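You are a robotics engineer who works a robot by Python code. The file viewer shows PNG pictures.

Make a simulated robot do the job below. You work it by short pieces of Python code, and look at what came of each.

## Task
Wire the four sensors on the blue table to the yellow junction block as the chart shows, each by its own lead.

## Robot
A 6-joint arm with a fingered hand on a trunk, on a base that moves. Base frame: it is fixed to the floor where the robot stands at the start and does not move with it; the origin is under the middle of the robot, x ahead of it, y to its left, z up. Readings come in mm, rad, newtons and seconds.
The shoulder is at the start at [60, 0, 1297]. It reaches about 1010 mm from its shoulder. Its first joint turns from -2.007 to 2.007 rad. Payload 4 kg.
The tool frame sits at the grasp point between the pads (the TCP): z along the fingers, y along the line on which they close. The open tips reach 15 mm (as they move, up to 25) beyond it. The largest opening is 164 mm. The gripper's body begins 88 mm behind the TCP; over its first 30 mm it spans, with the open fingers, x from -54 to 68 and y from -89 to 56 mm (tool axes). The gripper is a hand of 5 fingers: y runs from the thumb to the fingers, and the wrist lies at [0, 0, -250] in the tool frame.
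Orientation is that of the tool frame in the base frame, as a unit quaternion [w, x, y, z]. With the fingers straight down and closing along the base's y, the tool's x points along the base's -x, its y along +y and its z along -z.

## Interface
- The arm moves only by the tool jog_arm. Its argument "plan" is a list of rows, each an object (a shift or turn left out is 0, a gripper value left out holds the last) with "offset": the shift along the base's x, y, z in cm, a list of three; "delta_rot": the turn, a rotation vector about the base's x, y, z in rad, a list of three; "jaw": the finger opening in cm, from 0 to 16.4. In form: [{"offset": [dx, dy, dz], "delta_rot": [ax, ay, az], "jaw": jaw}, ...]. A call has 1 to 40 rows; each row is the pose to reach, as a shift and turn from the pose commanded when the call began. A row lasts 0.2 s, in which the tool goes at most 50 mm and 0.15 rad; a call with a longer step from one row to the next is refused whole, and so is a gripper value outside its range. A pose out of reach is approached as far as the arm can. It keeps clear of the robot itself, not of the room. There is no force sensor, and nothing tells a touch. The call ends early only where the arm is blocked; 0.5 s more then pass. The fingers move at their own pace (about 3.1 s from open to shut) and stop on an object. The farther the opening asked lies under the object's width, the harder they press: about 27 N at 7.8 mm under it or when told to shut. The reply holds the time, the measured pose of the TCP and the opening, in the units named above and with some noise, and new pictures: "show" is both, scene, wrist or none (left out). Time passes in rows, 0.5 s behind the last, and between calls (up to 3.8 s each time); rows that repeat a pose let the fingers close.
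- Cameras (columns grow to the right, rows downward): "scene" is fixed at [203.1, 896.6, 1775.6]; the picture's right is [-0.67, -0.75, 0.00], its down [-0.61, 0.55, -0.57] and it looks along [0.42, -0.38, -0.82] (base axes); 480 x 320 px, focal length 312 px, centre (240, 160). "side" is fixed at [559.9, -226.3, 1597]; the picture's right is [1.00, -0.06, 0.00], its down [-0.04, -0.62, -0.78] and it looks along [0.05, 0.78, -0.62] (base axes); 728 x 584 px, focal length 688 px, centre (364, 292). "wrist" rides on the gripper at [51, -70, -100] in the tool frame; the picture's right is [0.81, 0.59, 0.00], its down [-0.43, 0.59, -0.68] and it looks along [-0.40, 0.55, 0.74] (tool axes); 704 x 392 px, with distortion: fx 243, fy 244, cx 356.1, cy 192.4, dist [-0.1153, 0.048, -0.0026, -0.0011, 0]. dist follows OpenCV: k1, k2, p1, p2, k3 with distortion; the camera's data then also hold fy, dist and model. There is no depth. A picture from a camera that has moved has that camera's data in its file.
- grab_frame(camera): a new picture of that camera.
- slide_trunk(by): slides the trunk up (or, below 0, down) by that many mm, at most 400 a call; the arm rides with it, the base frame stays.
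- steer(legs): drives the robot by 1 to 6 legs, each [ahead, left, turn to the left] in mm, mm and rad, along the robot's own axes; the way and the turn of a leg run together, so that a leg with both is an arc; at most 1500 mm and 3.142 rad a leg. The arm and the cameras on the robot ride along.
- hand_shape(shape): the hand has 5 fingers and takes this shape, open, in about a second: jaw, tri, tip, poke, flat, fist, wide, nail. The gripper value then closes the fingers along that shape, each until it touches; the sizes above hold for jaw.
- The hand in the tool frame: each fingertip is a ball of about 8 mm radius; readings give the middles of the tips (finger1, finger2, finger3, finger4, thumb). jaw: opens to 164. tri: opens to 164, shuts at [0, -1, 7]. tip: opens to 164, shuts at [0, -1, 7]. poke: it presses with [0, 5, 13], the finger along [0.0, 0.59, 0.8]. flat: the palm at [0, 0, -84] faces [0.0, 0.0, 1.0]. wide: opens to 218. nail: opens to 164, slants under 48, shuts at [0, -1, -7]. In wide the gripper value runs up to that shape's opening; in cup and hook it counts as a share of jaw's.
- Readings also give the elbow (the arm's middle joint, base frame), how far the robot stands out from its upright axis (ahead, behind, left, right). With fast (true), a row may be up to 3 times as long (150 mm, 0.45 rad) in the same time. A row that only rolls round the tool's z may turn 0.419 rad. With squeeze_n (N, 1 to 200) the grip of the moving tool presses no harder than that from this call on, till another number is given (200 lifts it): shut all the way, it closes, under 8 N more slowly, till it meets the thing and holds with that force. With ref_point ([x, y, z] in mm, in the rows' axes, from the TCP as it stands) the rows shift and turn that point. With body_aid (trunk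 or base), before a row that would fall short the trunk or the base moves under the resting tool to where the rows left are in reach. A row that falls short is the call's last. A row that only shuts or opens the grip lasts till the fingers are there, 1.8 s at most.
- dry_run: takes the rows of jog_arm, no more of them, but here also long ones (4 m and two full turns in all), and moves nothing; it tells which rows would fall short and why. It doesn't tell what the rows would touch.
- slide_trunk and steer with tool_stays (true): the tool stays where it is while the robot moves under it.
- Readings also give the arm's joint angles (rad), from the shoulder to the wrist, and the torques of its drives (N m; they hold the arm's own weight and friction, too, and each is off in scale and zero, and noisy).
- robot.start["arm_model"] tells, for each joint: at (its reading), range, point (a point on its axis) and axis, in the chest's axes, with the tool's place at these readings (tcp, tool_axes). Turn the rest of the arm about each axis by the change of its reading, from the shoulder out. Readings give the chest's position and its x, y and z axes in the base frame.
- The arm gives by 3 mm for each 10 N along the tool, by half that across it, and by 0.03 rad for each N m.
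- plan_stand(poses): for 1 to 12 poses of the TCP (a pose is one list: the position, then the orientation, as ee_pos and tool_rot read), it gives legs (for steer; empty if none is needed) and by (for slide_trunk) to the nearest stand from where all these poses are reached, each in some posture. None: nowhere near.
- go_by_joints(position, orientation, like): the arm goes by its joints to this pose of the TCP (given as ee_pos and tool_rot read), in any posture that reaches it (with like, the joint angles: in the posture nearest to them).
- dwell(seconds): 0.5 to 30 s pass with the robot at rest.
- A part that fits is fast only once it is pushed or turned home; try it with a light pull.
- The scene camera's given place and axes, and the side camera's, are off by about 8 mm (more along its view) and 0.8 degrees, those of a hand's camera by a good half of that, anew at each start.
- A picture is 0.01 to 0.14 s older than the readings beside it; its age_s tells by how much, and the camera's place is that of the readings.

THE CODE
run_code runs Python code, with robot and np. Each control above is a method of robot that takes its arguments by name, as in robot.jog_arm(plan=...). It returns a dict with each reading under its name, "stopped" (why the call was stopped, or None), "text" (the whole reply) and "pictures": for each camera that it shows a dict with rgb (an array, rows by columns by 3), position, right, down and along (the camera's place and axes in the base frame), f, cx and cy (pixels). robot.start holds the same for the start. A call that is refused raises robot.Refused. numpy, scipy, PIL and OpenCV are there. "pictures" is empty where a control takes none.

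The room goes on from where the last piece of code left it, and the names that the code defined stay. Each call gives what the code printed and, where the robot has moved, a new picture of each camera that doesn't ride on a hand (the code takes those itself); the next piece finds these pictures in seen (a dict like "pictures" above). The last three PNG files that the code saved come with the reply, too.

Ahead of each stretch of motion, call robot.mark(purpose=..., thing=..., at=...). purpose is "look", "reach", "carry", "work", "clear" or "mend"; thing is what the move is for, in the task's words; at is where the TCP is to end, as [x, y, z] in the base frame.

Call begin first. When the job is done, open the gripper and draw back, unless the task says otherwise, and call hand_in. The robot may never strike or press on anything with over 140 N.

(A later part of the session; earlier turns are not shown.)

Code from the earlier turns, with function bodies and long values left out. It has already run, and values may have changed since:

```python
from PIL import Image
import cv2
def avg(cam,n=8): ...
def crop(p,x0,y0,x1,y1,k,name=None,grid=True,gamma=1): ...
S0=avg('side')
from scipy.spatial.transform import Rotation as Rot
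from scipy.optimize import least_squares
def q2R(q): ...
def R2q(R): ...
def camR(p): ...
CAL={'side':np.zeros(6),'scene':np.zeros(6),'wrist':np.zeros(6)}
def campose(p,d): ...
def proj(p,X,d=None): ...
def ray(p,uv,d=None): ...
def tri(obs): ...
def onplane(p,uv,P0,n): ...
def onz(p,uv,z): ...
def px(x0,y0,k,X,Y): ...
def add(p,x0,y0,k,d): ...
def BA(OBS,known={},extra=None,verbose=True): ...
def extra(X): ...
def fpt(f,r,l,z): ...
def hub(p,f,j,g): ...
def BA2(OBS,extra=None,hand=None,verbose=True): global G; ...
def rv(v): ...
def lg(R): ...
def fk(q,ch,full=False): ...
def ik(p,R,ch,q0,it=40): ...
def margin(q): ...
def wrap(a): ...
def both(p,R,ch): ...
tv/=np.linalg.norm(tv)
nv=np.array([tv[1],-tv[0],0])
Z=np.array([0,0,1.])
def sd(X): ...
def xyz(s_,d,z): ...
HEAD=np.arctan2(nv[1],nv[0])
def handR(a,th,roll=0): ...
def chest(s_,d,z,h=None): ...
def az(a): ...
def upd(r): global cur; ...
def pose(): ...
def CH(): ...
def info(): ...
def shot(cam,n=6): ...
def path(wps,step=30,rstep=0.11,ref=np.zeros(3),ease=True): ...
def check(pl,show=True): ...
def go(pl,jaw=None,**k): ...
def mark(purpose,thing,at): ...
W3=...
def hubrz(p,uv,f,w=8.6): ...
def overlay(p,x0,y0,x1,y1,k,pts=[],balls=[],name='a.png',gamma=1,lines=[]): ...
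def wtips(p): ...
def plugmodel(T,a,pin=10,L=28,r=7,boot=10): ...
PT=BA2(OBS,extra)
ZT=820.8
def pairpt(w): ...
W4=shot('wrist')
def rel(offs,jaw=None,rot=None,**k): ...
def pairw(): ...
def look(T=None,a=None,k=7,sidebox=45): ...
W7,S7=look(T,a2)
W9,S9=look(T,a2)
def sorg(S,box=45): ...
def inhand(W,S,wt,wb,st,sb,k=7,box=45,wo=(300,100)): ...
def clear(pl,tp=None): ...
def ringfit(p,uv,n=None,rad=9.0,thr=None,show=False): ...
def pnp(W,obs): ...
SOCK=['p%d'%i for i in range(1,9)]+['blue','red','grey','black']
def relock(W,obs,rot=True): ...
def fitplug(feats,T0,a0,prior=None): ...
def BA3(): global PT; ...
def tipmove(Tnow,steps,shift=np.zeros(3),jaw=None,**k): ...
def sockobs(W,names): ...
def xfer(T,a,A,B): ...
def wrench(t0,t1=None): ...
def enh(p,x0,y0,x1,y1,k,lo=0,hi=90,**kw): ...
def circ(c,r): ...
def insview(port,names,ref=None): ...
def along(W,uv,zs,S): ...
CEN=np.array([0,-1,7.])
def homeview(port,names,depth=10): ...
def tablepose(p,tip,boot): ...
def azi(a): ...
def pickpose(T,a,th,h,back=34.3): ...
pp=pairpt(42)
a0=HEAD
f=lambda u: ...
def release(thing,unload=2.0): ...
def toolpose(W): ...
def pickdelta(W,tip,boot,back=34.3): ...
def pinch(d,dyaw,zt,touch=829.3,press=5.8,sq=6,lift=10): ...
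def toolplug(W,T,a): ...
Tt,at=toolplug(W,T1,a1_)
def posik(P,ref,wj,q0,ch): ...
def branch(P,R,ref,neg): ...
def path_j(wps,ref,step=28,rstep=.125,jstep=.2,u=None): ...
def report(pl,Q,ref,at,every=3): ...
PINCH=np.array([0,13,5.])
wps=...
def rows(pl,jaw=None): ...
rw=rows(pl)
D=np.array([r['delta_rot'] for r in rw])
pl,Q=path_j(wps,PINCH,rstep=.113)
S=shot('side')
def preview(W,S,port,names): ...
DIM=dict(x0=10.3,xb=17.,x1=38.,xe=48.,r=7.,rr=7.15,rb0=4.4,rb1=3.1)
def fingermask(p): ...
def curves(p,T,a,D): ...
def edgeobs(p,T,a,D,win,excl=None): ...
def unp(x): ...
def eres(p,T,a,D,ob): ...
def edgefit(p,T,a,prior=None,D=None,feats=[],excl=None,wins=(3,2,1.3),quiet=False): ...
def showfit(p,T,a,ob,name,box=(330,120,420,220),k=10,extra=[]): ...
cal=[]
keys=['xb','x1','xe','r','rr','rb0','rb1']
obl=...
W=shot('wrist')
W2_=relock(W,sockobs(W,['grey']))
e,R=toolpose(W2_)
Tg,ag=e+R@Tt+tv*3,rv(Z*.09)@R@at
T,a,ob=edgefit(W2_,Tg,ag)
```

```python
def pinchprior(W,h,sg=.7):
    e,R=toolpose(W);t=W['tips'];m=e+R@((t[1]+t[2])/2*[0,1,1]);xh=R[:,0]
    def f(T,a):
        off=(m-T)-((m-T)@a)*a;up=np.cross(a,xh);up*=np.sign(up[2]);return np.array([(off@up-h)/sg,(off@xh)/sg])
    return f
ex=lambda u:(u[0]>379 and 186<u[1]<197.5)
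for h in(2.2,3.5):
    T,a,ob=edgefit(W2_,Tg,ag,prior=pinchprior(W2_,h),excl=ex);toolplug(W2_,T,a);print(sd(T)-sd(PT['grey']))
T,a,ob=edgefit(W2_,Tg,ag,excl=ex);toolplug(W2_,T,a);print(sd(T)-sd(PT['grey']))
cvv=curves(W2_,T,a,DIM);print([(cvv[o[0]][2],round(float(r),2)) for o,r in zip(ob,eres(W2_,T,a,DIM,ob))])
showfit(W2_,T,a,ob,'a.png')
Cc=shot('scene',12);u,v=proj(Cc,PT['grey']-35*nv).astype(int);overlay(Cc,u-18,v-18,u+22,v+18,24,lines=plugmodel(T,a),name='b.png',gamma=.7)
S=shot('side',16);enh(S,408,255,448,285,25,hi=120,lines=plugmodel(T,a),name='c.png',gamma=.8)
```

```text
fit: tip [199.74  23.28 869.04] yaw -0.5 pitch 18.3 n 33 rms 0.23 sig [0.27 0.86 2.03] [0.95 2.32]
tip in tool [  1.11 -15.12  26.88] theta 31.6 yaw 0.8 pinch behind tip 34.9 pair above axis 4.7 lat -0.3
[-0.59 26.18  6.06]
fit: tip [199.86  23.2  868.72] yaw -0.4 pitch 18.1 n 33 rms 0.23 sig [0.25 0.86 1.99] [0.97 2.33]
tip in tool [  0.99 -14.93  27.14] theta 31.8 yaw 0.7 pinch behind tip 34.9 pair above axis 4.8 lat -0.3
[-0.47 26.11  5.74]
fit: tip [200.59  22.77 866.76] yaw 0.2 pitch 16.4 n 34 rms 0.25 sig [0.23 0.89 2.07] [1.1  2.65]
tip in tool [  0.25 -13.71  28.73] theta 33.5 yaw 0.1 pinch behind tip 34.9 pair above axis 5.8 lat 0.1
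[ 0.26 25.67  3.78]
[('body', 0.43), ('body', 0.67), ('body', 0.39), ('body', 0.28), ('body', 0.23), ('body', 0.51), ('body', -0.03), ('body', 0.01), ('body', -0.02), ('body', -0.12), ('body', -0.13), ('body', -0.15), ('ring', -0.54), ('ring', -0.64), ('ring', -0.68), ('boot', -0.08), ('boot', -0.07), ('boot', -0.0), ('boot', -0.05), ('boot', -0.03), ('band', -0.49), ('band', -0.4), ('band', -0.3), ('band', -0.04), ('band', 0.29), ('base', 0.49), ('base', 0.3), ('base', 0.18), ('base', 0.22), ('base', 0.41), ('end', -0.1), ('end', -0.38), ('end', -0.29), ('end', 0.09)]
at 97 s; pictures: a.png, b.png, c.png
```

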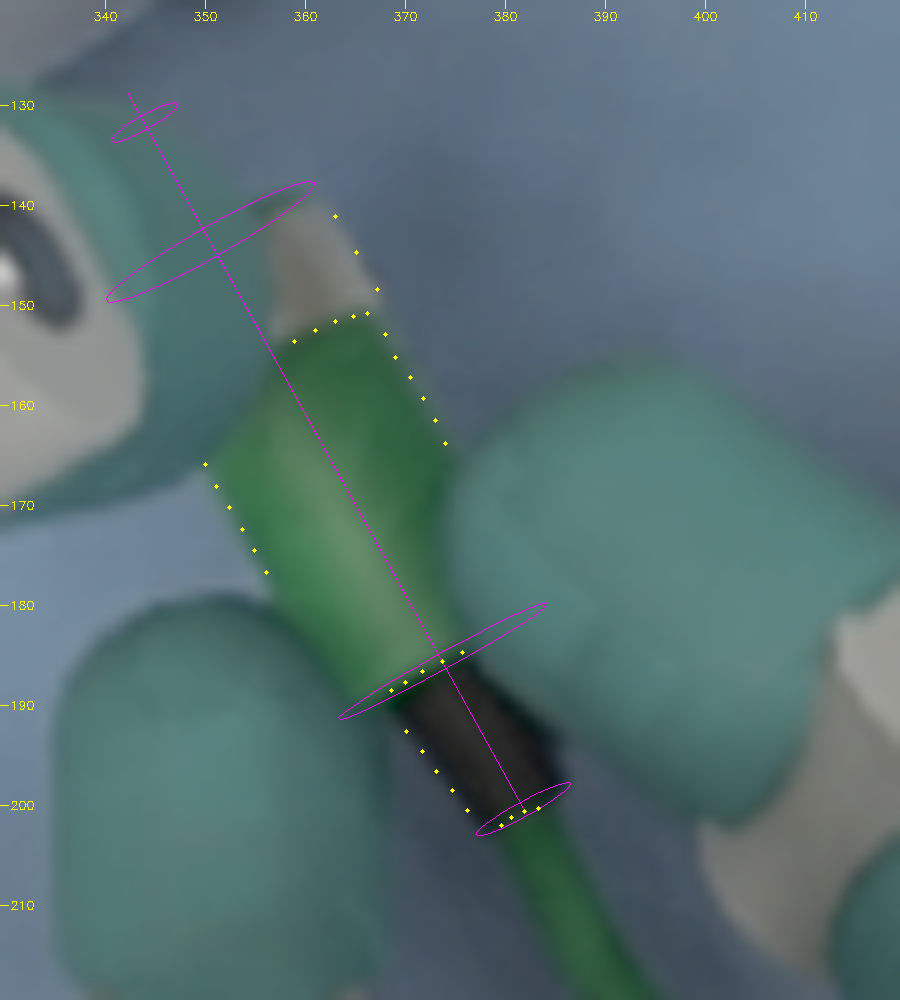

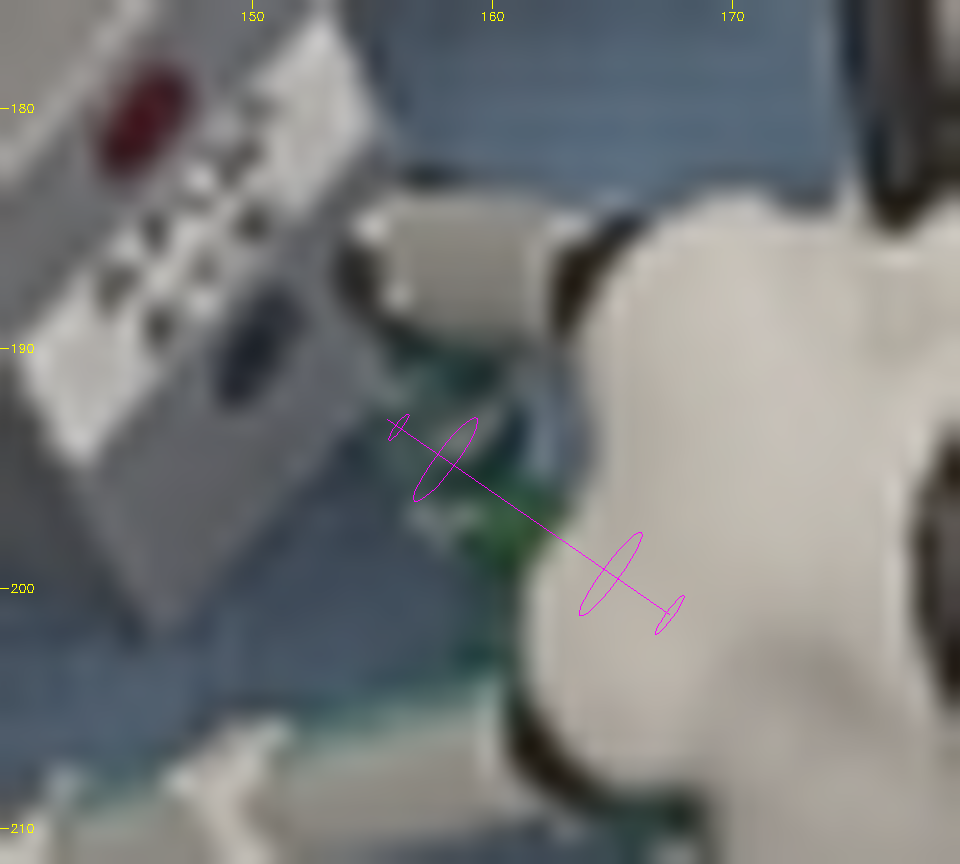

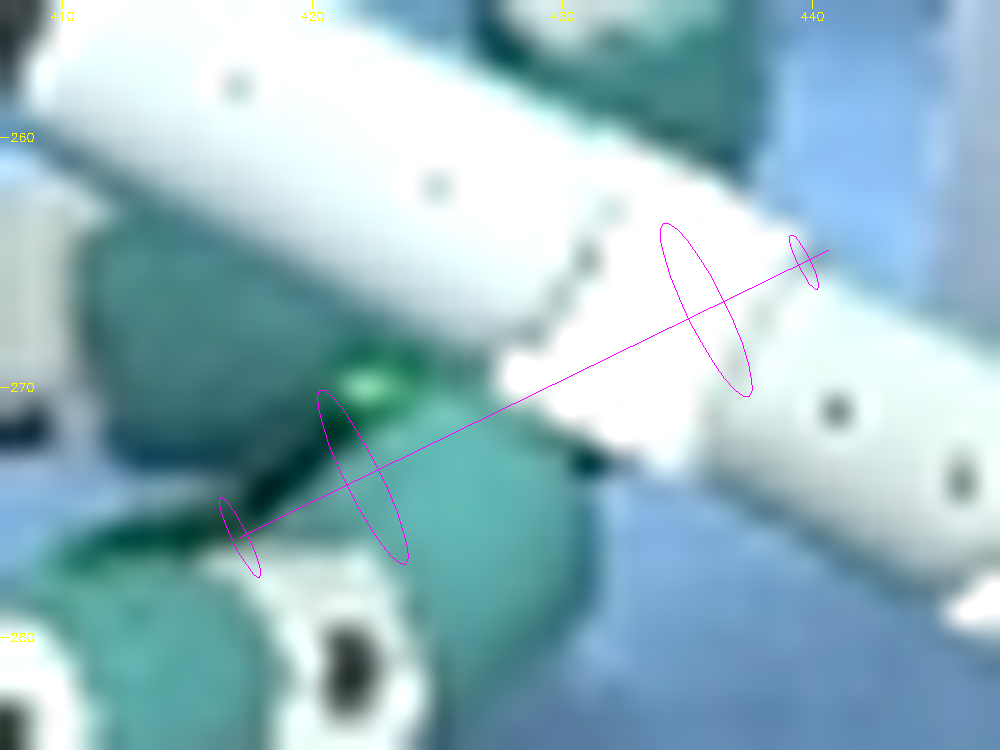

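```python
for n,uv in dict(gTR=(466,236.5),gTL=(449.5,217.5),gBR=(461,288),kTR=(433.5,200.5),kTL=(419.5,184.5),kBR=(431,249),bTL=(578.5,365.5),bTR=(608.7,399.5),rTL=(639.5,435.5),rTR=(677.5,479)).items(): print(n,sd(onplane(S0,uv,PT['p2'],nv)).round())
C=pairw()-Z*2.5;d=nv*7;w=-nv*np.radians(16)
mark('carry','green lead',pose()[0]+d)
tipmove(C,[(d*.33,w*.33),(d*.7,w*.7),(d,w)])
def preview(port,names,back=25):
    W=shot('wrist');S=shot('side',10);W2=relock(W,sockobs(W,names))
    overlay(W2,320,90,420,220,8,pts=[PT[port]],name='a.png',gamma=.55)
    u,v=proj(S,PT[port]-back*nv).astype(int);overlay(S,u-28,v-20,u+27,v+24,20,pts=[PT[port]],name='b.png',gamma=.7);print('side origin',u-28,v-20)
    return W2,S,(u-28,v-20)
W,S,so=preview('grey',['grey'])
```

```text
gTR [165.  -2. 944.]
gTL [229.  -2. 945.]
gBR [163.  -2. 833.]
kTR [295.  -2. 943.]
kTL [357.  -2. 943.]
kBR [291.  -2. 836.]
bTL [-167.   -2.  940.]
bTR [-233.   -2.  940.]
rTL [-295.   -2.  938.]
rTR [-363.   -2.  938.]
t 98.8 stopped None tcp [744.7 766.5 875.1] sd [206.62  45.58 875.1 ] w 24.0 q [-41.  72.   0.  80.  80. -40. 123.] 
 tips [[88.7, -28.2, 4.6], [12.7, 12.6, 4.3], [-12.1, 11.7, 5.0], [-94.5, -30.7, 2.2], [-0.4, -14.9, 2.6]] 
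 torq [-1.08, -27.82, 0.91, -7.65, -0.43, -0.84, -0.11]
grey [338.71 105.6 ] 9.24 0.06 | 
relock [-0.33  0.46 -0.08  0.25  0.21  0.18] 0.0014100307132594028
side origin 412 246
at 102 s; pictures: scene, side, a.png, b.png
```

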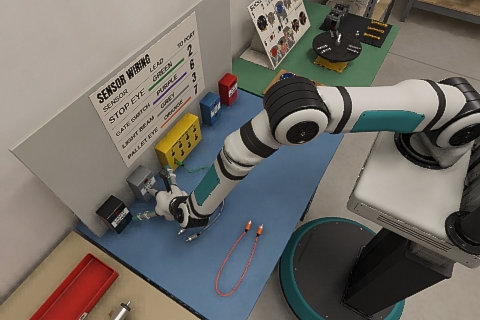

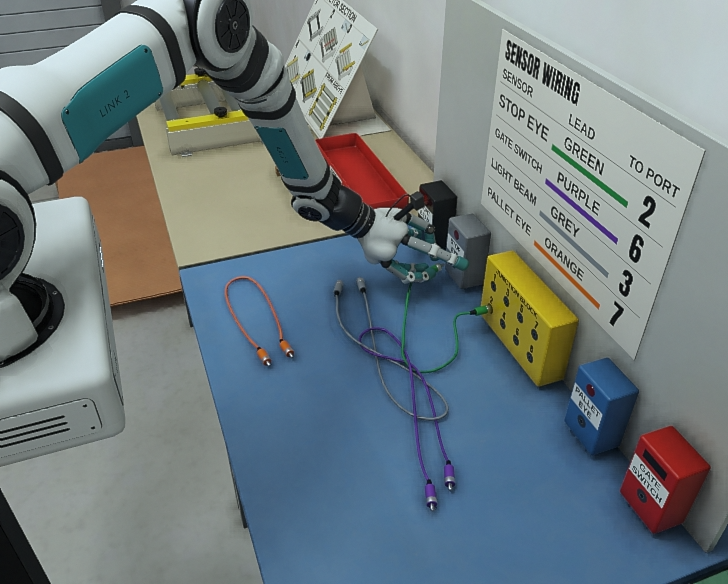

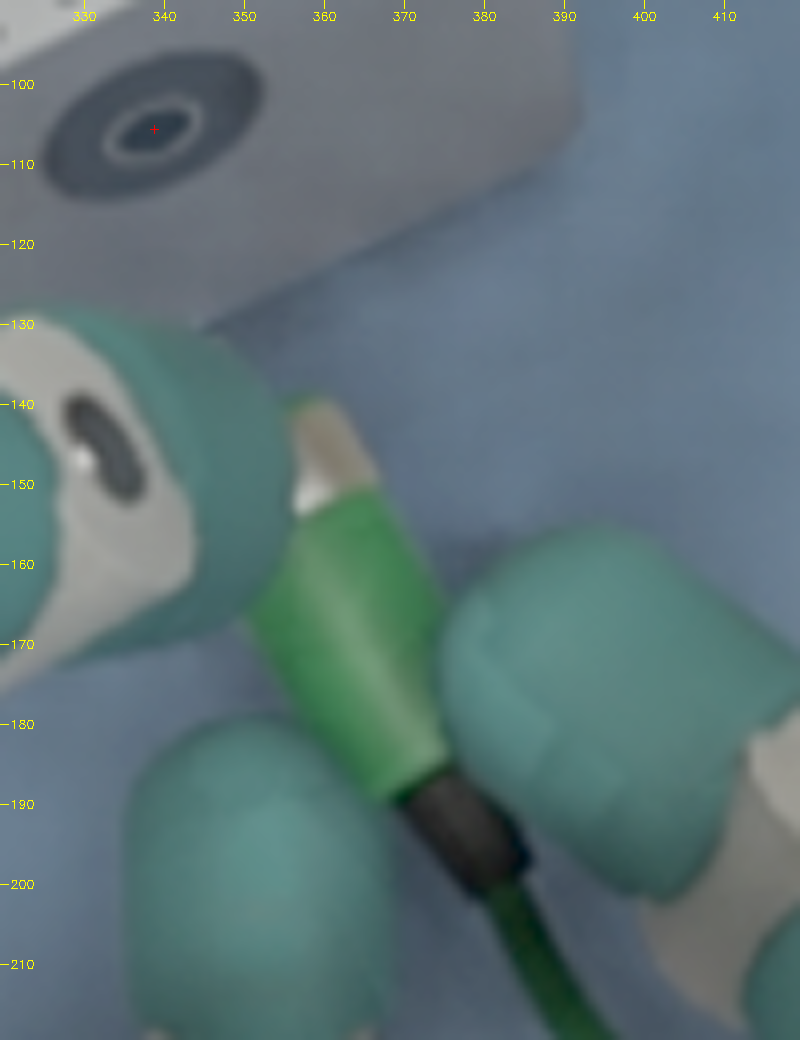

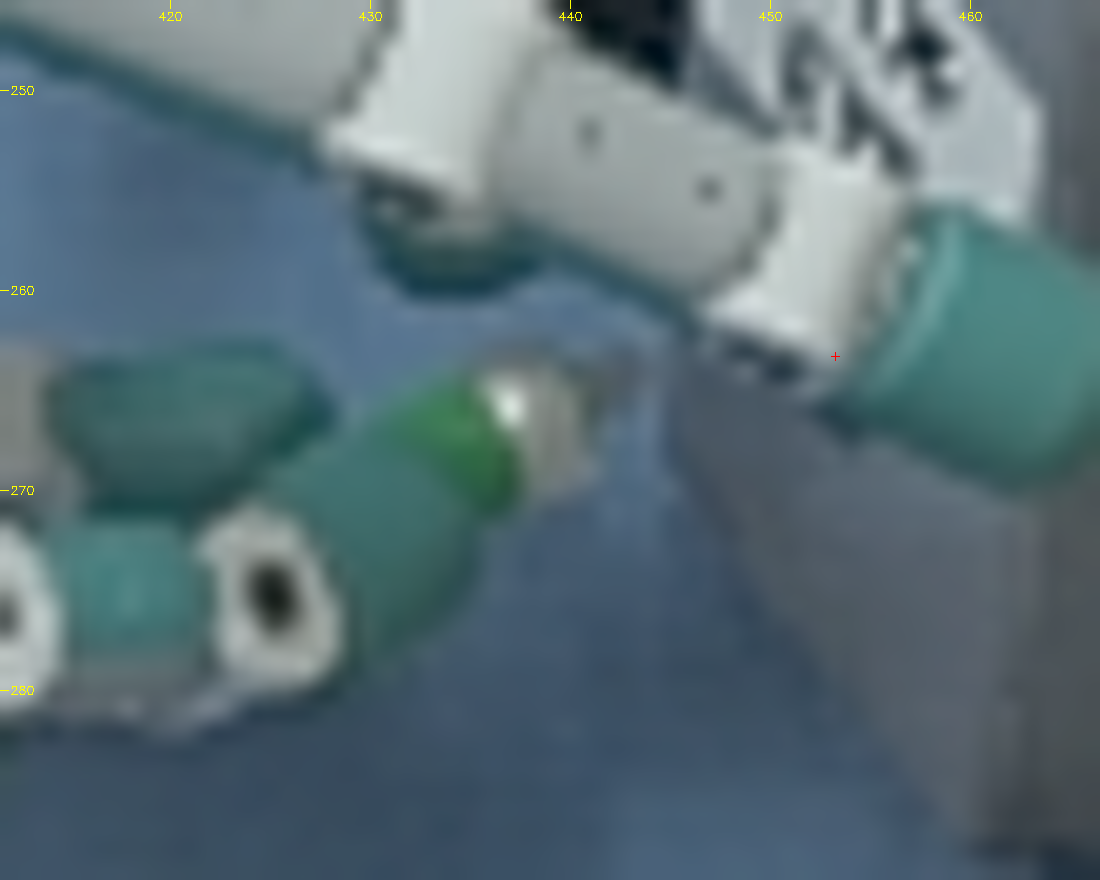

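```python
import inspect
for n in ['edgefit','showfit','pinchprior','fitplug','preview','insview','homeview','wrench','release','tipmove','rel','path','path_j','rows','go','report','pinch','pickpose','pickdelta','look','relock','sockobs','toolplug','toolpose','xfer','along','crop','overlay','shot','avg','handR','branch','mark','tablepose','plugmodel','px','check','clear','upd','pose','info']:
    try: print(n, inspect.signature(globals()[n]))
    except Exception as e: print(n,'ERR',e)
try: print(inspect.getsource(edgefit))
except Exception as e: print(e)
print(DIM, PINCH, CEN, pp)
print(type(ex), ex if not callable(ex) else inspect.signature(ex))
print(W.keys())
info()
```

```text
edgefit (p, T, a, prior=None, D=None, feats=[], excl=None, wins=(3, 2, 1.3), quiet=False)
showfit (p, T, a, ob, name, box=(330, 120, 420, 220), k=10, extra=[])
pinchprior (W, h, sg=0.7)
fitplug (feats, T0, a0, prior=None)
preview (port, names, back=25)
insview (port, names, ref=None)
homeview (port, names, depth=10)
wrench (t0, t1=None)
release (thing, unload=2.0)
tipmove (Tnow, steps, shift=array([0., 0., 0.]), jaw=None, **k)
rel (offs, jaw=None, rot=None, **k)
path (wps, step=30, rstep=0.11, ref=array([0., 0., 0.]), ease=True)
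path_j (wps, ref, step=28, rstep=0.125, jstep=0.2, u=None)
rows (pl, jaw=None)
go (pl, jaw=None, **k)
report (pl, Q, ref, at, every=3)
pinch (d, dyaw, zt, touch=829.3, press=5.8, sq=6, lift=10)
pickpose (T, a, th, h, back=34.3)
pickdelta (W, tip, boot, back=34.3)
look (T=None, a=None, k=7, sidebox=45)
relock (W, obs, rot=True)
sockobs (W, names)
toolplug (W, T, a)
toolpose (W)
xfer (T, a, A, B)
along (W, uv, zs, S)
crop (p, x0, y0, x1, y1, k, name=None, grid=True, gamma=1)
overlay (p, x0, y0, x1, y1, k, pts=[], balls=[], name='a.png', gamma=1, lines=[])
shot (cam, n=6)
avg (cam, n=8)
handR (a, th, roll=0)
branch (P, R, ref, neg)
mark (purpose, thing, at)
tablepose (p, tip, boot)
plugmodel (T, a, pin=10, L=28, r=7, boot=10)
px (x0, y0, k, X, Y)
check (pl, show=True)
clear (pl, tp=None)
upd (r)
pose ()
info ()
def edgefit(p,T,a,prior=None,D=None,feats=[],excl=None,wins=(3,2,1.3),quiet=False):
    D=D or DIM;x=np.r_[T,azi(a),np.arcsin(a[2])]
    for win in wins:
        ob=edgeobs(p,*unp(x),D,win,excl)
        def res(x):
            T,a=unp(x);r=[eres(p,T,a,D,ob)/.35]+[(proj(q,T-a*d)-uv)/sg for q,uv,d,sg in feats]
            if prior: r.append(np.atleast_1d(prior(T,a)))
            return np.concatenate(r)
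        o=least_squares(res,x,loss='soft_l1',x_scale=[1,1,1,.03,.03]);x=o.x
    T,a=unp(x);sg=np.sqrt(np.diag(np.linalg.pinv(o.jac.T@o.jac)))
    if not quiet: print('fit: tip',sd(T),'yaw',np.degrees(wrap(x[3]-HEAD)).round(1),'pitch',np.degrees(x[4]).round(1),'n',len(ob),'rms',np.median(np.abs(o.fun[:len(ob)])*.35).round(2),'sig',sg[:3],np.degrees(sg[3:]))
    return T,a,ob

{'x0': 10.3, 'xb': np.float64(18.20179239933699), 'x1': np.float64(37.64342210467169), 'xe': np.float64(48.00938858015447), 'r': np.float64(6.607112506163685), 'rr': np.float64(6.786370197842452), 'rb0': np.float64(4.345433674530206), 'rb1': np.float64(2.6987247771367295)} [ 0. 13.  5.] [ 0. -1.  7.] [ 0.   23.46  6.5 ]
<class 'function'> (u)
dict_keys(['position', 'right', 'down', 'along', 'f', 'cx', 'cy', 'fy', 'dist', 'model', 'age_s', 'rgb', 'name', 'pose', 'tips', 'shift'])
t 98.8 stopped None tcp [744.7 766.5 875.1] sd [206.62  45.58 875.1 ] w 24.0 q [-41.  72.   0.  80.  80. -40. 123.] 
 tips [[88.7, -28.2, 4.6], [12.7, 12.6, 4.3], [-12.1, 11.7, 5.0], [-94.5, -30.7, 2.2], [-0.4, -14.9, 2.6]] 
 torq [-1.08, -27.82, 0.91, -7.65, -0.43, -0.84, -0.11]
at 102 s; pictures: none, as the robot has not moved
```

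```python
Tg=PT['grey']+0.3*tv-18.7*nv+3.7*Z; ag=nv*np.cos(.25)+Z*np.sin(.25)
fe=[(S,np.array([442.4,264.3]),2.2,.5),(S,np.array([436.4,267.4]),18.2,.5)]
for h in (1.5,3.5,5.5):
    T,a,ob=edgefit(W,Tg,ag,prior=pinchprior(W,h,1.5),excl=ex,feats=fe)
    print(sd(T)-sd(PT['grey'])); toolplug(W,T,a)
showfit(W,T,a,ob,'a.png',box=(320,90,420,220),k=8,extra=[circ(PT['grey'],3),circ(PT['grey'],9)])
overlay(S,so[0],so[1],so[0]+55,so[1]+44,20,pts=[PT['grey']],lines=plugmodel(T,a)+[circ(PT['grey'],9)],name='b.png',gamma=.7);
```

```text
fit: tip [204.15  14.59 866.  ] yaw 6.1 pitch 12.2 n 31 rms 0.15 sig [0.25 0.24 1.59] [0.4  2.51]
[ 3.82 17.49  3.01]
tip in tool [ -1.12 -12.35  30.56] theta 36.4 yaw -2.1 pinch behind tip 35.1 pair above axis 6.3 lat 0.1
fit: tip [204.14  14.59 866.02] yaw 6.1 pitch 12.2 n 31 rms 0.17 sig [0.25 0.24 1.61] [0.4  2.52]
[ 3.81 17.49  3.04]
tip in tool [ -1.1  -12.36  30.54] theta 36.4 yaw -2.1 pinch behind tip 35.1 pair above axis 6.3 lat 0.1
fit: tip [204.13  14.57 865.97] yaw 6.1 pitch 12.3 n 31 rms 0.15 sig [0.25 0.23 1.57] [0.4  2.47]
[ 3.8  17.48  2.98]
tip in tool [ -1.12 -12.33  30.6 ] theta 36.3 yaw -2.1 pinch behind tip 35.1 pair above axis 6.4 lat 0.2
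at 102 s; pictures: a.png, b.png
```

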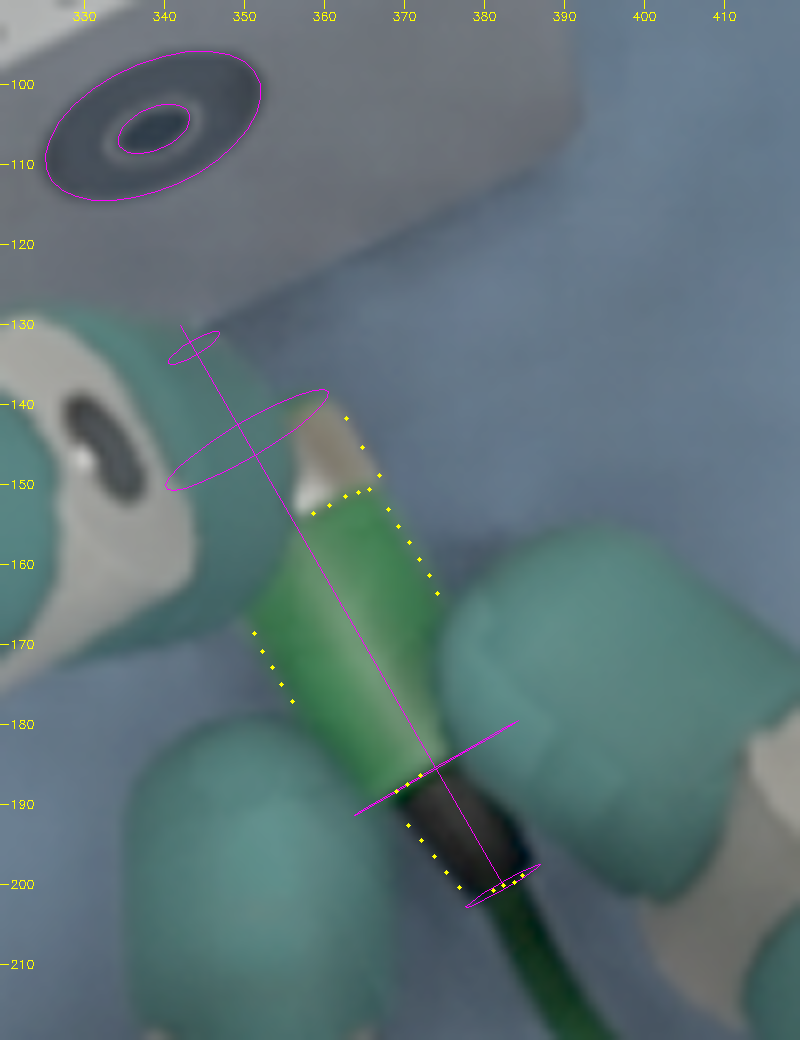

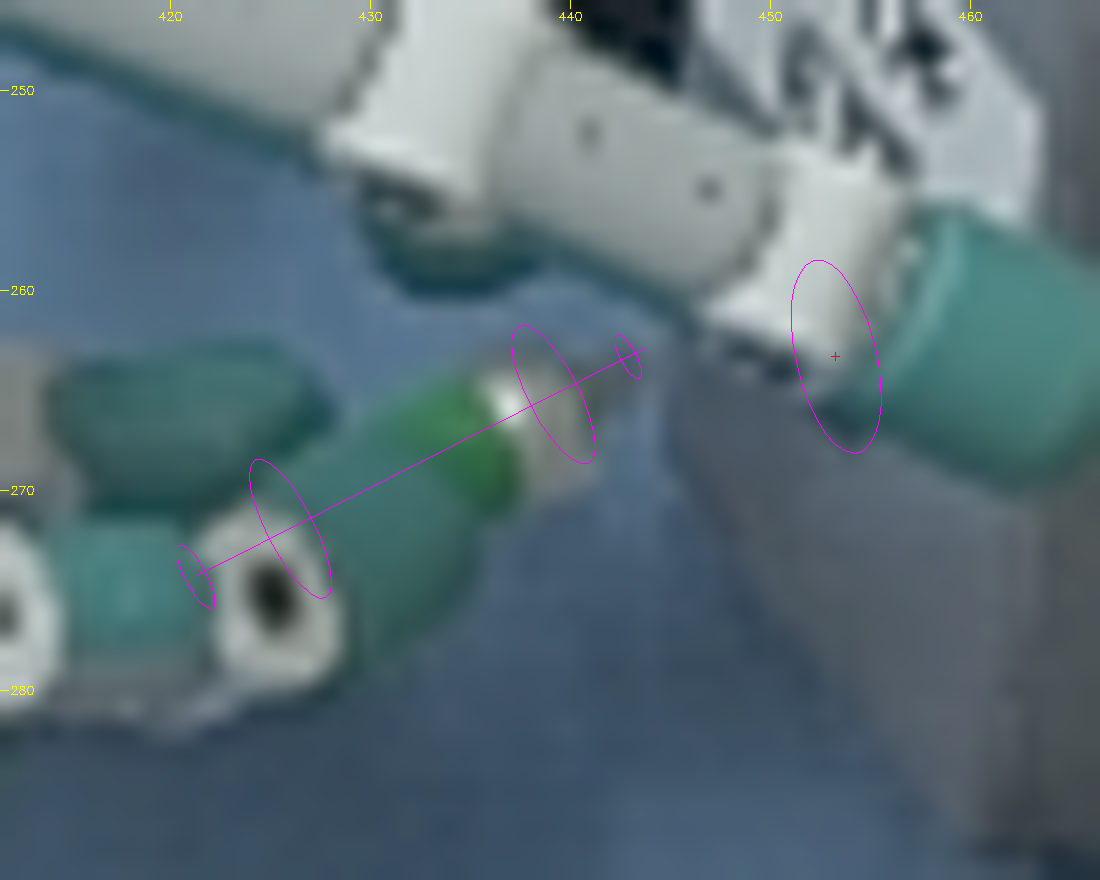

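```python
print(W['shift'], sd(W['position'])-sd(PT['grey']))
e,R=toolpose(W)
B=[(e+R@t,8) for t in W['tips']]
overlay(S,so[0]-5,so[1]-5,so[0]+65,so[1]+44,16,pts=[PT['grey']],balls=B,name='b.png',gamma=.7)
for th in (50,58,69):
  for ro in (-16,-8,0,5):
    Rr=handR(nv,np.radians(th),np.radians(ro));P=PT['grey']-30*nv+6*Z
    q=branch(P,Rr,PINCH,True);q2=branch(P,Rr,PINCH,False)
    f4=sd(P+Rr@(W['tips'][3]-PINCH));f1=sd(P+Rr@(W['tips'][0]-PINCH))
    print(th,ro,np.degrees(q).round(),np.degrees(q2[4:]).round(),'f4',f4.round(),'f1',f1.round())
```

```text
[-0.33  0.46 -0.08] [-10.7   80.03 141.04]
50 -16 [-39.  73.   0.  76.  82. -39. 119.] [-98.  39. -61.] f4 [301.   1. 877.] f1 [124.   1. 924.]
50 -8 [-38.  71.   0.  80.  72. -35. 133.] [-108.   35.  -47.] f4 [299.   1. 891.] f1 [117.   1. 913.]
50 0 [-36.  69.   0.  84.  60. -31. 149.] [-120.   31.  -31.] f4 [295.   1. 904.] f1 [112.   1. 901.]
50 5 [-34.  69.   0.  86.  51. -30. 161.] [-129.   30.  -19.] f4 [291.   1. 912.] f1 [109.   1. 893.]
58 -16 [-40.  75.   0.  78.  69. -45. 132.] [-111.   45.  -48.] f4 [302.   6. 880.] f1 [125.   6. 927.]
58 -8 [-39.  73.   0.  82.  61. -43. 145.] [-119.   43.  -35.] f4 [299.   6. 894.] f1 [117.   6. 916.]
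58 0 [-37.  72.   0.  85.  52. -41. 158.] [-128.   41.  -22.] f4 [295.   6. 908.] f1 [112.   6. 904.]
58 5 [-36.  71.   0.  86.  45. -41. 167.] [-135.   41.  -13.] f4 [291.   6. 916.] f1 [109.   6. 896.]
69 -16 [-41.  79.   0.  79.  56. -56. 143.] [-124.   56.  -37.] f4 [303.  14. 883.] f1 [126.  13. 931.]
69 -8 [-40.  78.   0.  81.  51. -55. 154.] [-129.   55.  -26.] f4 [300.  14. 897.] f1 [118.  13. 920.]
69 0 [-39.  77.   0.  84.  46. -54. 165.] [-134.   54.  -15.] f4 [295.  14. 911.] f1 [112.  13. 908.]
69 5 [-38.  76.   0.  85.  43. -54. 172.] [-137.   54.   -8.] f4 [291.  14. 919.] f1 [109.  13. 900.]
at 102 s; pictures: b.png
```

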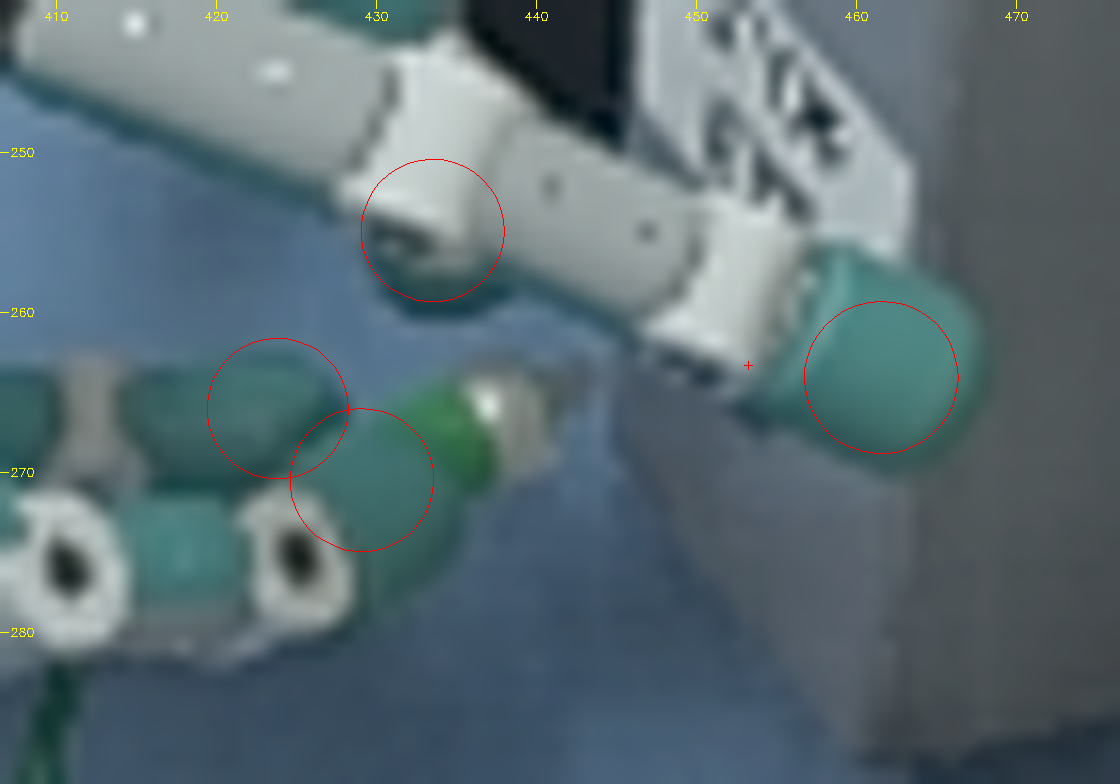

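```python
Tt,at=toolplug(W,T,a)
def aimR(at,th,ro):
    R=handR(nv,np.radians(th),np.radians(ro));return rv(Z*wrap(HEAD-azi(R@at)))@R
Rg=aimR(at,44,7);print('pitch',np.degrees(np.arcsin((Rg@at)[2])))
Pg=PT['grey']-4.5*nv-W['shift']+0.3*Z
pl=path([(Pg,Rg)],step=5,rstep=.09,ref=Tt);m,Q=check(pl);clear(pl)
for p_,R_ in pl: print(sd(p_+R_@W['tips'][3]).round(),sd(p_+R_@W['tips'][0]).round(),sd(p_+R_@W['tips'][4]).round())
```

```text
tip in tool [ -1.12 -12.33  30.6 ] theta 36.3 yaw -2.1 pinch behind tip 35.1 pair above axis 6.4 lat 0.2
pitch 7.8547379983170025
rows 6 margin deg 13.4 err 0.0 max dq 0.16 min|j6| 24.0 end q [-33.  67.   0.  86.  54. -24. 159.] wrist min d,z 206.0 1033.0
tips min d [10. 38. 36.  6. 19.] min z [882. 863. 861. 873. 885.]
[303.  23. 873.] [124.  22. 915.] [209.  33. 885.]
[301.  20. 881.] [120.  19. 908.] [206.  30. 885.]
[298.  16. 889.] [115.  16. 901.] [203.  27. 885.]
[295.  12. 897.] [111.  13. 893.] [201.  23. 885.]
[290.   8. 905.] [108.  11. 885.] [198.  20. 885.]
[289.   6. 908.] [107.  10. 882.] [197.  19. 885.]
at 102 s; pictures: none, as the robot has not moved
```

```python
mark('carry','green lead plug to STOP EYE socket',pl[-1][0])
REF=(T,a,W)
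go(pl)
W,S,so=preview('grey',['grey','black','p1','p2','p3','p4'],back=15)
T0,a0=xfer(*REF,W);print('pred',sd(T0)-sd(PT['grey']))
T,a,ob=edgefit(W,T0,a0,prior=pinchprior(W,6.3,.7),excl=ex);print(sd(T)-sd(PT['grey']));toolplug(W,T,a)
showfit(W,T,a,ob,'a.png',box=(320,90,420,220),k=8,extra=[circ(PT['grey'],3),circ(PT['grey'],9)])
overlay(S,so[0],so[1],so[0]+55,so[1]+44,20,pts=[PT['grey']],lines=plugmodel(T,a)+[circ(PT['grey'],9)],name='b.png',gamma=.7);
```

```text
t 103.5 stopped None tcp [760.7 761.4 877.8] sd [197.07  31.77 877.8 ] w 24.0 q [-34.  67.   0.  87.  55. -24. 158.] 
 tips [[88.7, -28.2, 4.6], [12.7, 12.6, 4.3], [-12.1, 11.7, 5.0], [-94.5, -30.7, 2.2], [-0.4, -14.9, 2.6]] 
 torq [-1.4, -28.17, 0.87, -7.1, -0.33, -0.81, -0.1]
 miss [-0.   -0.6   1.24] [-0.48 -0.21 -0.31]
grey [333.02 131.32] 9.19 1.3 | black [233.75 213.67] 8.94 0.28 | p1 [-2.83e+19  3.88e+19] 6.02 0.02 | p2 [607.32 -82.4 ] 8.23 0.62 | code32:5: RuntimeWarning: overflow encountered in cast
  X=X0+A.reshape(-1,1)*tv+B.reshape(-1,1)*Z;U=proj(p,X).astype(np.float32)
p3 [-6.33e+16  7.06e+16] 6.55 0.92 | p4 [ 4.00e+25 -3.82e+25] 8.19 0.71 | 
Traceback (most recent call last):
  File "code70", line 4, in <module>
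    W,S,so=preview('grey',['grey','black','p1','p2','p3','p4'],back=15)
           ~~~~~~~^^^^^^^^^^^^^^^^^^^^^^^^^^^^^^^^^^^^^^^^^^^^^^^^^^^^^
  File "code62", line 7, in preview
    W=shot('wrist');S=shot('side',10);W2=relock(W,sockobs(W,names))
                                         ~~~~~~^^^^^^^^^^^^^^^^^^^^
  File "code34", line 9, in relock
    print('relock',o.x,np.abs(o.fun[:-6]).max()*.15);V=mk(o.x);V['shift']=o.x[:3];return V
                       ~~~~~~~~~~~~~~~~~~~~~~^^
ValueError: zero-size array to reduction operation maximum which has no identity
at 106 s; pictures: scene, side
```

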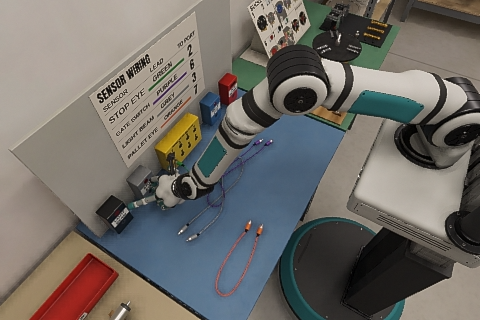

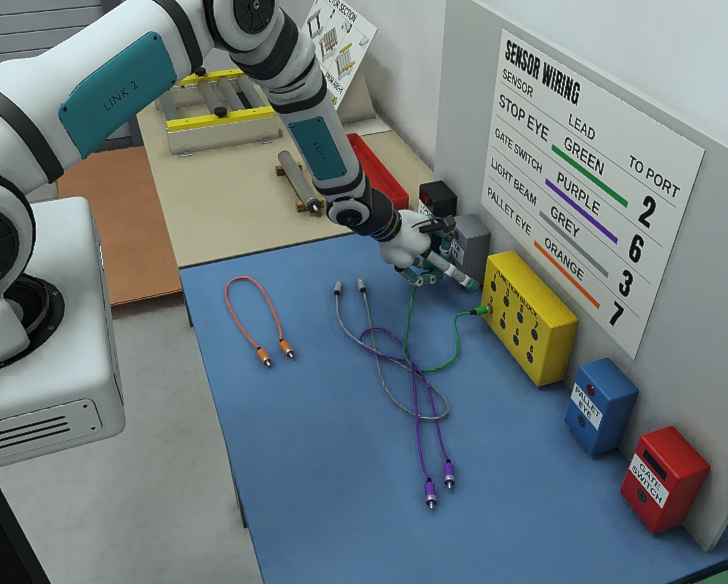

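```python
W0=shot('wrist');S=shot('side',10)
Image.fromarray(cv2.resize(W0['rgb'],None,fx=1.6,fy=1.6,interpolation=cv2.INTER_CUBIC)).save('c.png')
T0,a0=xfer(*REF,W0);print('pred',sd(T0)-sd(PT['grey']))
T,a,ob=edgefit(W0,T0,a0,prior=pinchprior(W0,6.3,.7),excl=ex);print(sd(T)-sd(PT['grey']));toolplug(W0,T,a)
showfit(W0,T,a,ob,'a.png',box=(310,100,410,220),k=8,extra=[circ(PT['grey'],3),circ(PT['grey'],9)])
overlay(S,so[0],so[1],so[0]+55,so[1]+44,20,pts=[PT['grey']],lines=plugmodel(T,a)+[circ(PT['grey'],9)],name='b.png',gamma=.7);
```

```text
pred [-2.61  2.95  0.61]
fit: tip [197.02   0.25 864.74] yaw -1.3 pitch 10.1 n 34 rms 0.19 sig [0.13 0.89 1.7 ] [1.33 2.44]
[-3.31  3.15  1.76]
tip in tool [ -0.54 -13.05  29.59] theta 34.0 yaw -1.2 pinch behind tip 34.8 pair above axis 6.6 lat 0.1
at 110 s; pictures: c.png, a.png, b.png
```

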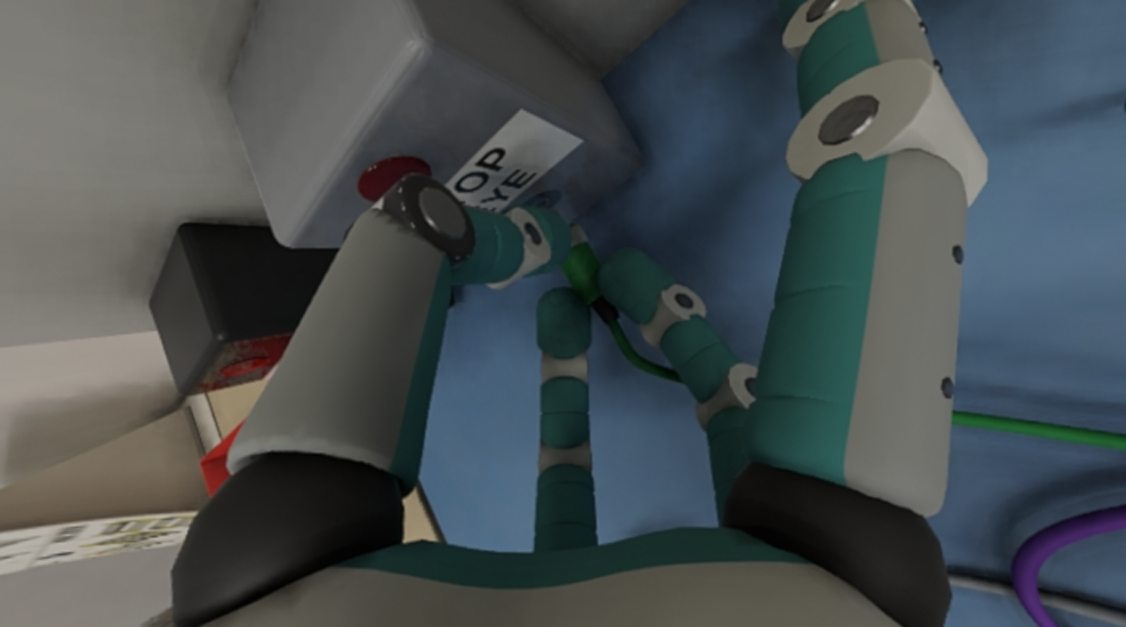

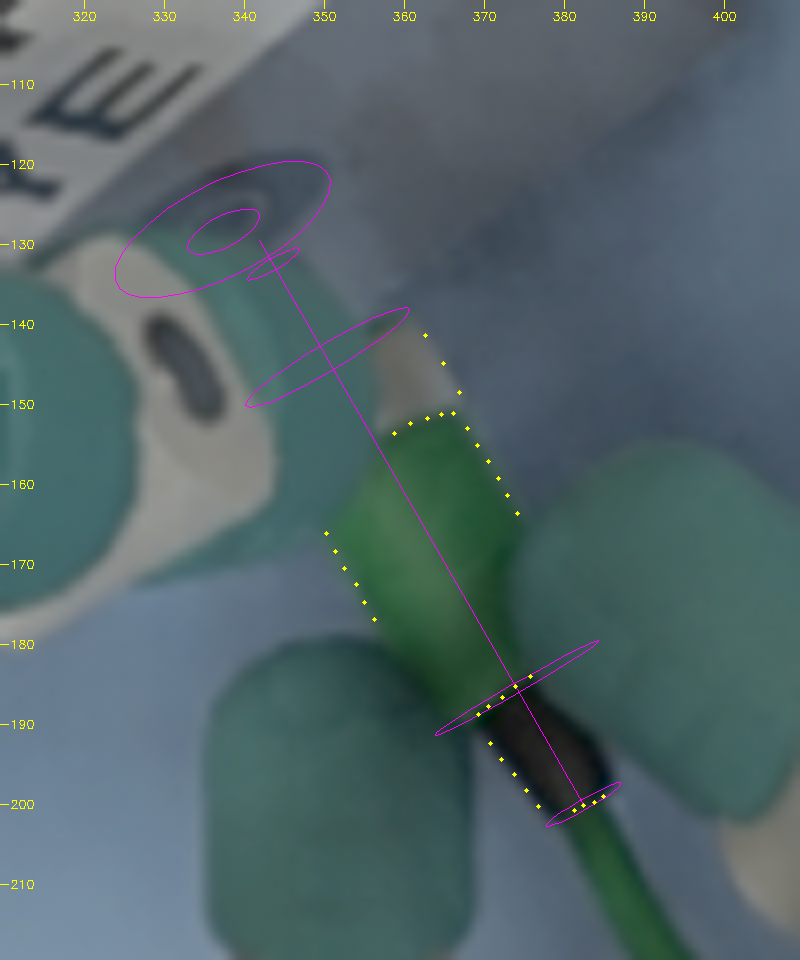

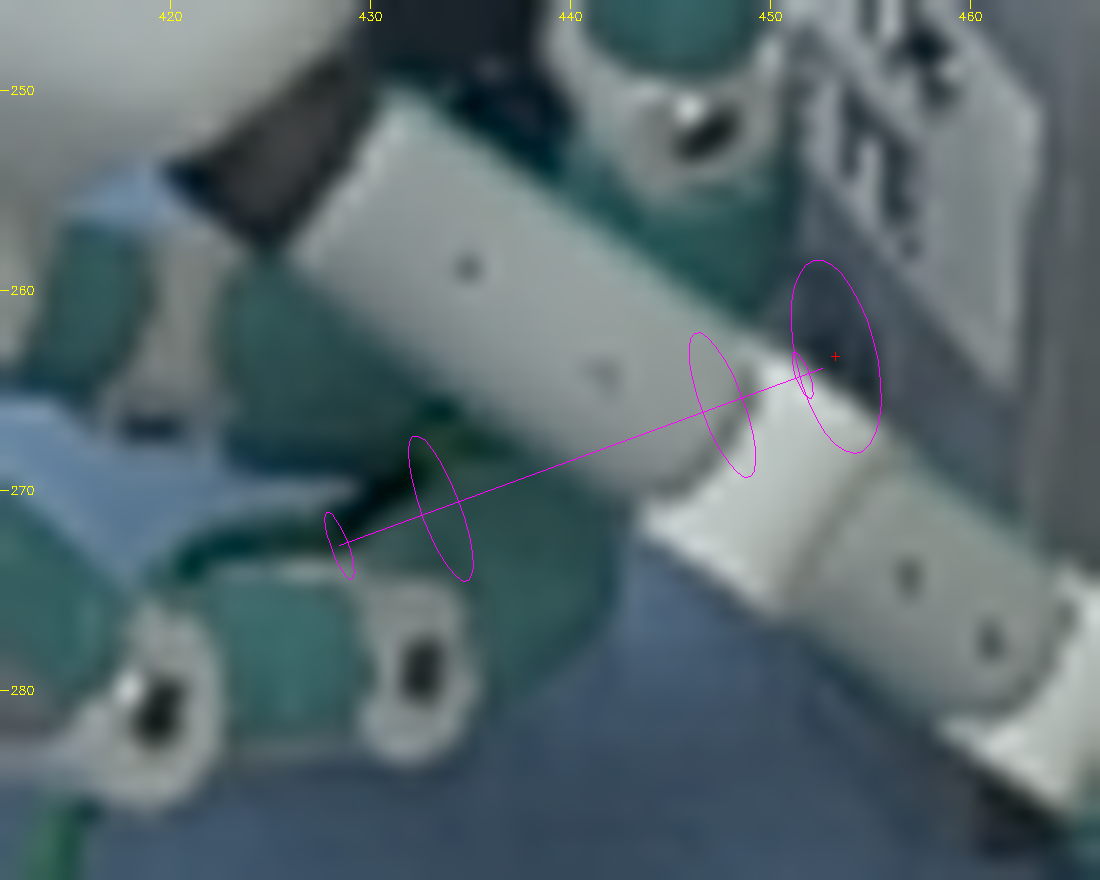

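```python
print(CAL['wrist'])
e,R=pose();print('by reading',sd(e+R@Tt)-sd(PT['grey']))
e2,R2=toolpose(W0);print('by pic',sd(e2+R2@Tt)-sd(PT['grey']),e2-e,np.degrees(lg(R2@R.T)))
print(sd(pl[-1][0]+pl[-1][1]@Tt)-sd(PT['grey']))
overlay(W0,315,108,365,148,20,name='a.png',gamma=.6,lines=[circ(PT['grey'],3),circ(PT['grey'],4.5),circ(PT['grey'],9)])
crop(W0,315,108,365,148,20,name='b.png',gamma=.6);
```

```text
[ 0.5   4.2   4.42 -0.   -0.   -0.  ]
by reading [-1.39  4.47  1.63]
by pic [-2.61  2.95  0.61] [ 1.86 -0.82 -0.99] [0.16 0.13 0.13]
[-0.54  4.32  0.38]
at 110 s; pictures: a.png, b.png
```

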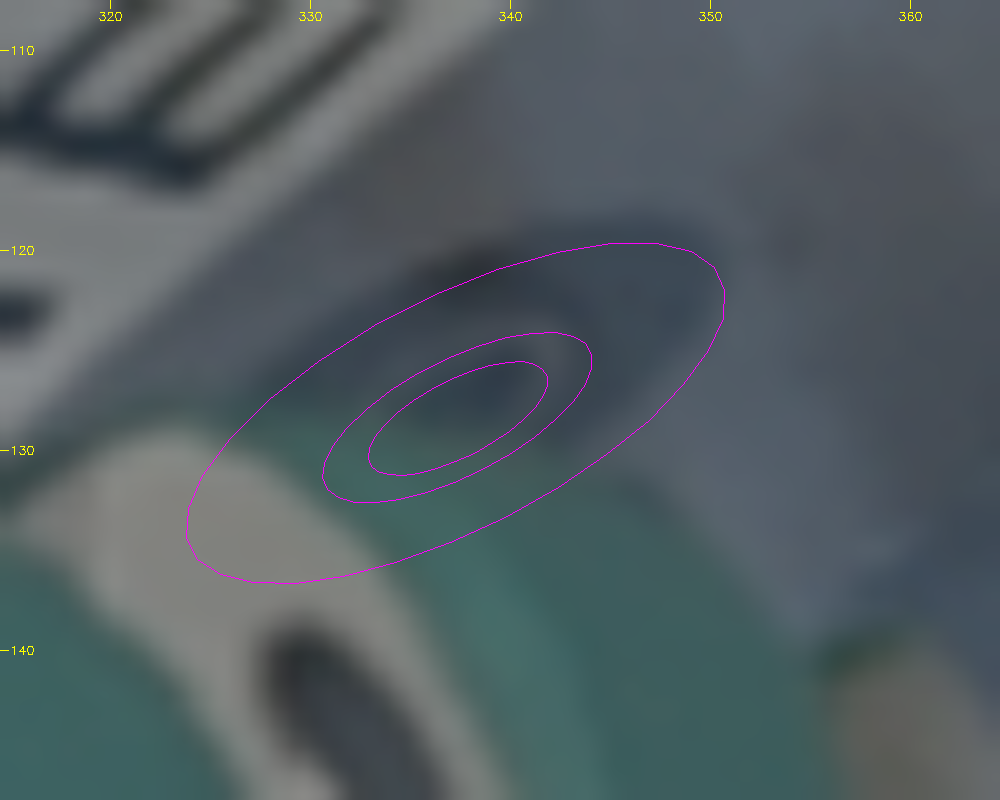

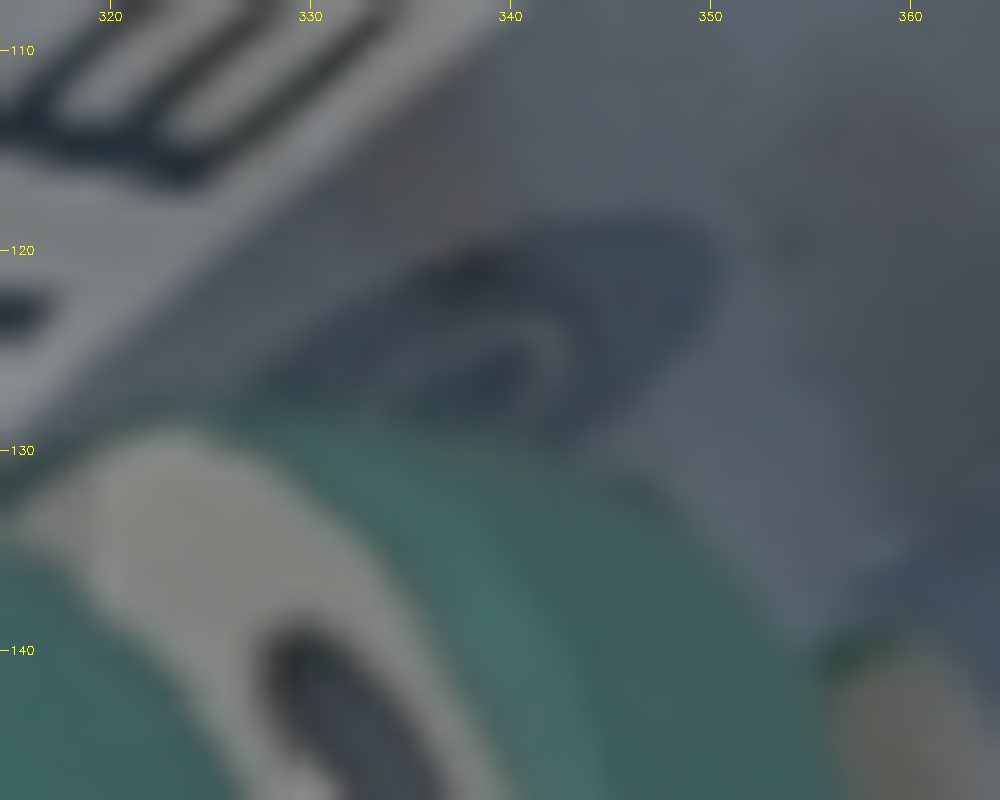

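```python
def avg(cam,n=8):
    ims=[];ps=[];E=[];Qs=[];TQ=[]
    for i in range(n):
        r=robot.grab_frame(camera=cam);p=r['pictures'][cam]
        ims.append(p['rgb'].astype(np.float32));ps.append(p)
        if 'ee_pos' in r: E.append(r['ee_pos']);Qs.append(q2R(r['tool_rot']));TQ.append(r.get('joint torques',np.zeros(7)))
    p=dict(p);p['rgb']=np.clip(np.mean(ims,0)+.5,0,255).astype(np.uint8)
    for k in('position','right','down','along'): p[k]=np.mean([q[k] for q in ps],0)
    p['sdpos']=np.std([q['position'] for q in ps],0)
    if E: p['E']=np.array(E);p['Rm']=Rot.from_matrix(Qs).mean().as_matrix();p['TQ']=np.array(TQ)
    return p
W0=shot('wrist',12);print(W0['sdpos'],W0.get('E'),W0.get('TQ'))
e2,R2=toolpose(W0);print('by pic',sd(e2+R2@Tt)-sd(PT['grey']),proj(W0,PT['grey']))
W=relock(W0,{'grey':np.array([336.9,127.0])})
T0,a0=xfer(*REF,W);print('pred',sd(T0)-sd(PT['grey']))
T,a,ob=edgefit(W,T0,a0,prior=pinchprior(W,6.3,.7),excl=ex);print(sd(T)-sd(PT['grey']));toolplug(W,T,a)
```

```text
[0. 0. 0.] None None
by pic [-2.61  2.96  0.61] [337.38 128.43]
relock [-0.78  0.02 -0.22 -0.06  0.43  0.26] 0.002550354424712964
pred [-2.34  3.77  0.37]
fit: tip [197.14   1.12 864.88] yaw -1.4 pitch 10.4 n 34 rms 0.19 sig [0.12 0.86 1.62] [1.27 2.31]
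[-3.19  4.03  1.89]
tip in tool [ -0.44 -13.28  29.27] theta 33.6 yaw -1.1 pinch behind tip 34.8 pair above axis 6.4 lat 0.1
at 114 s; pictures: none, as the robot has not moved
```

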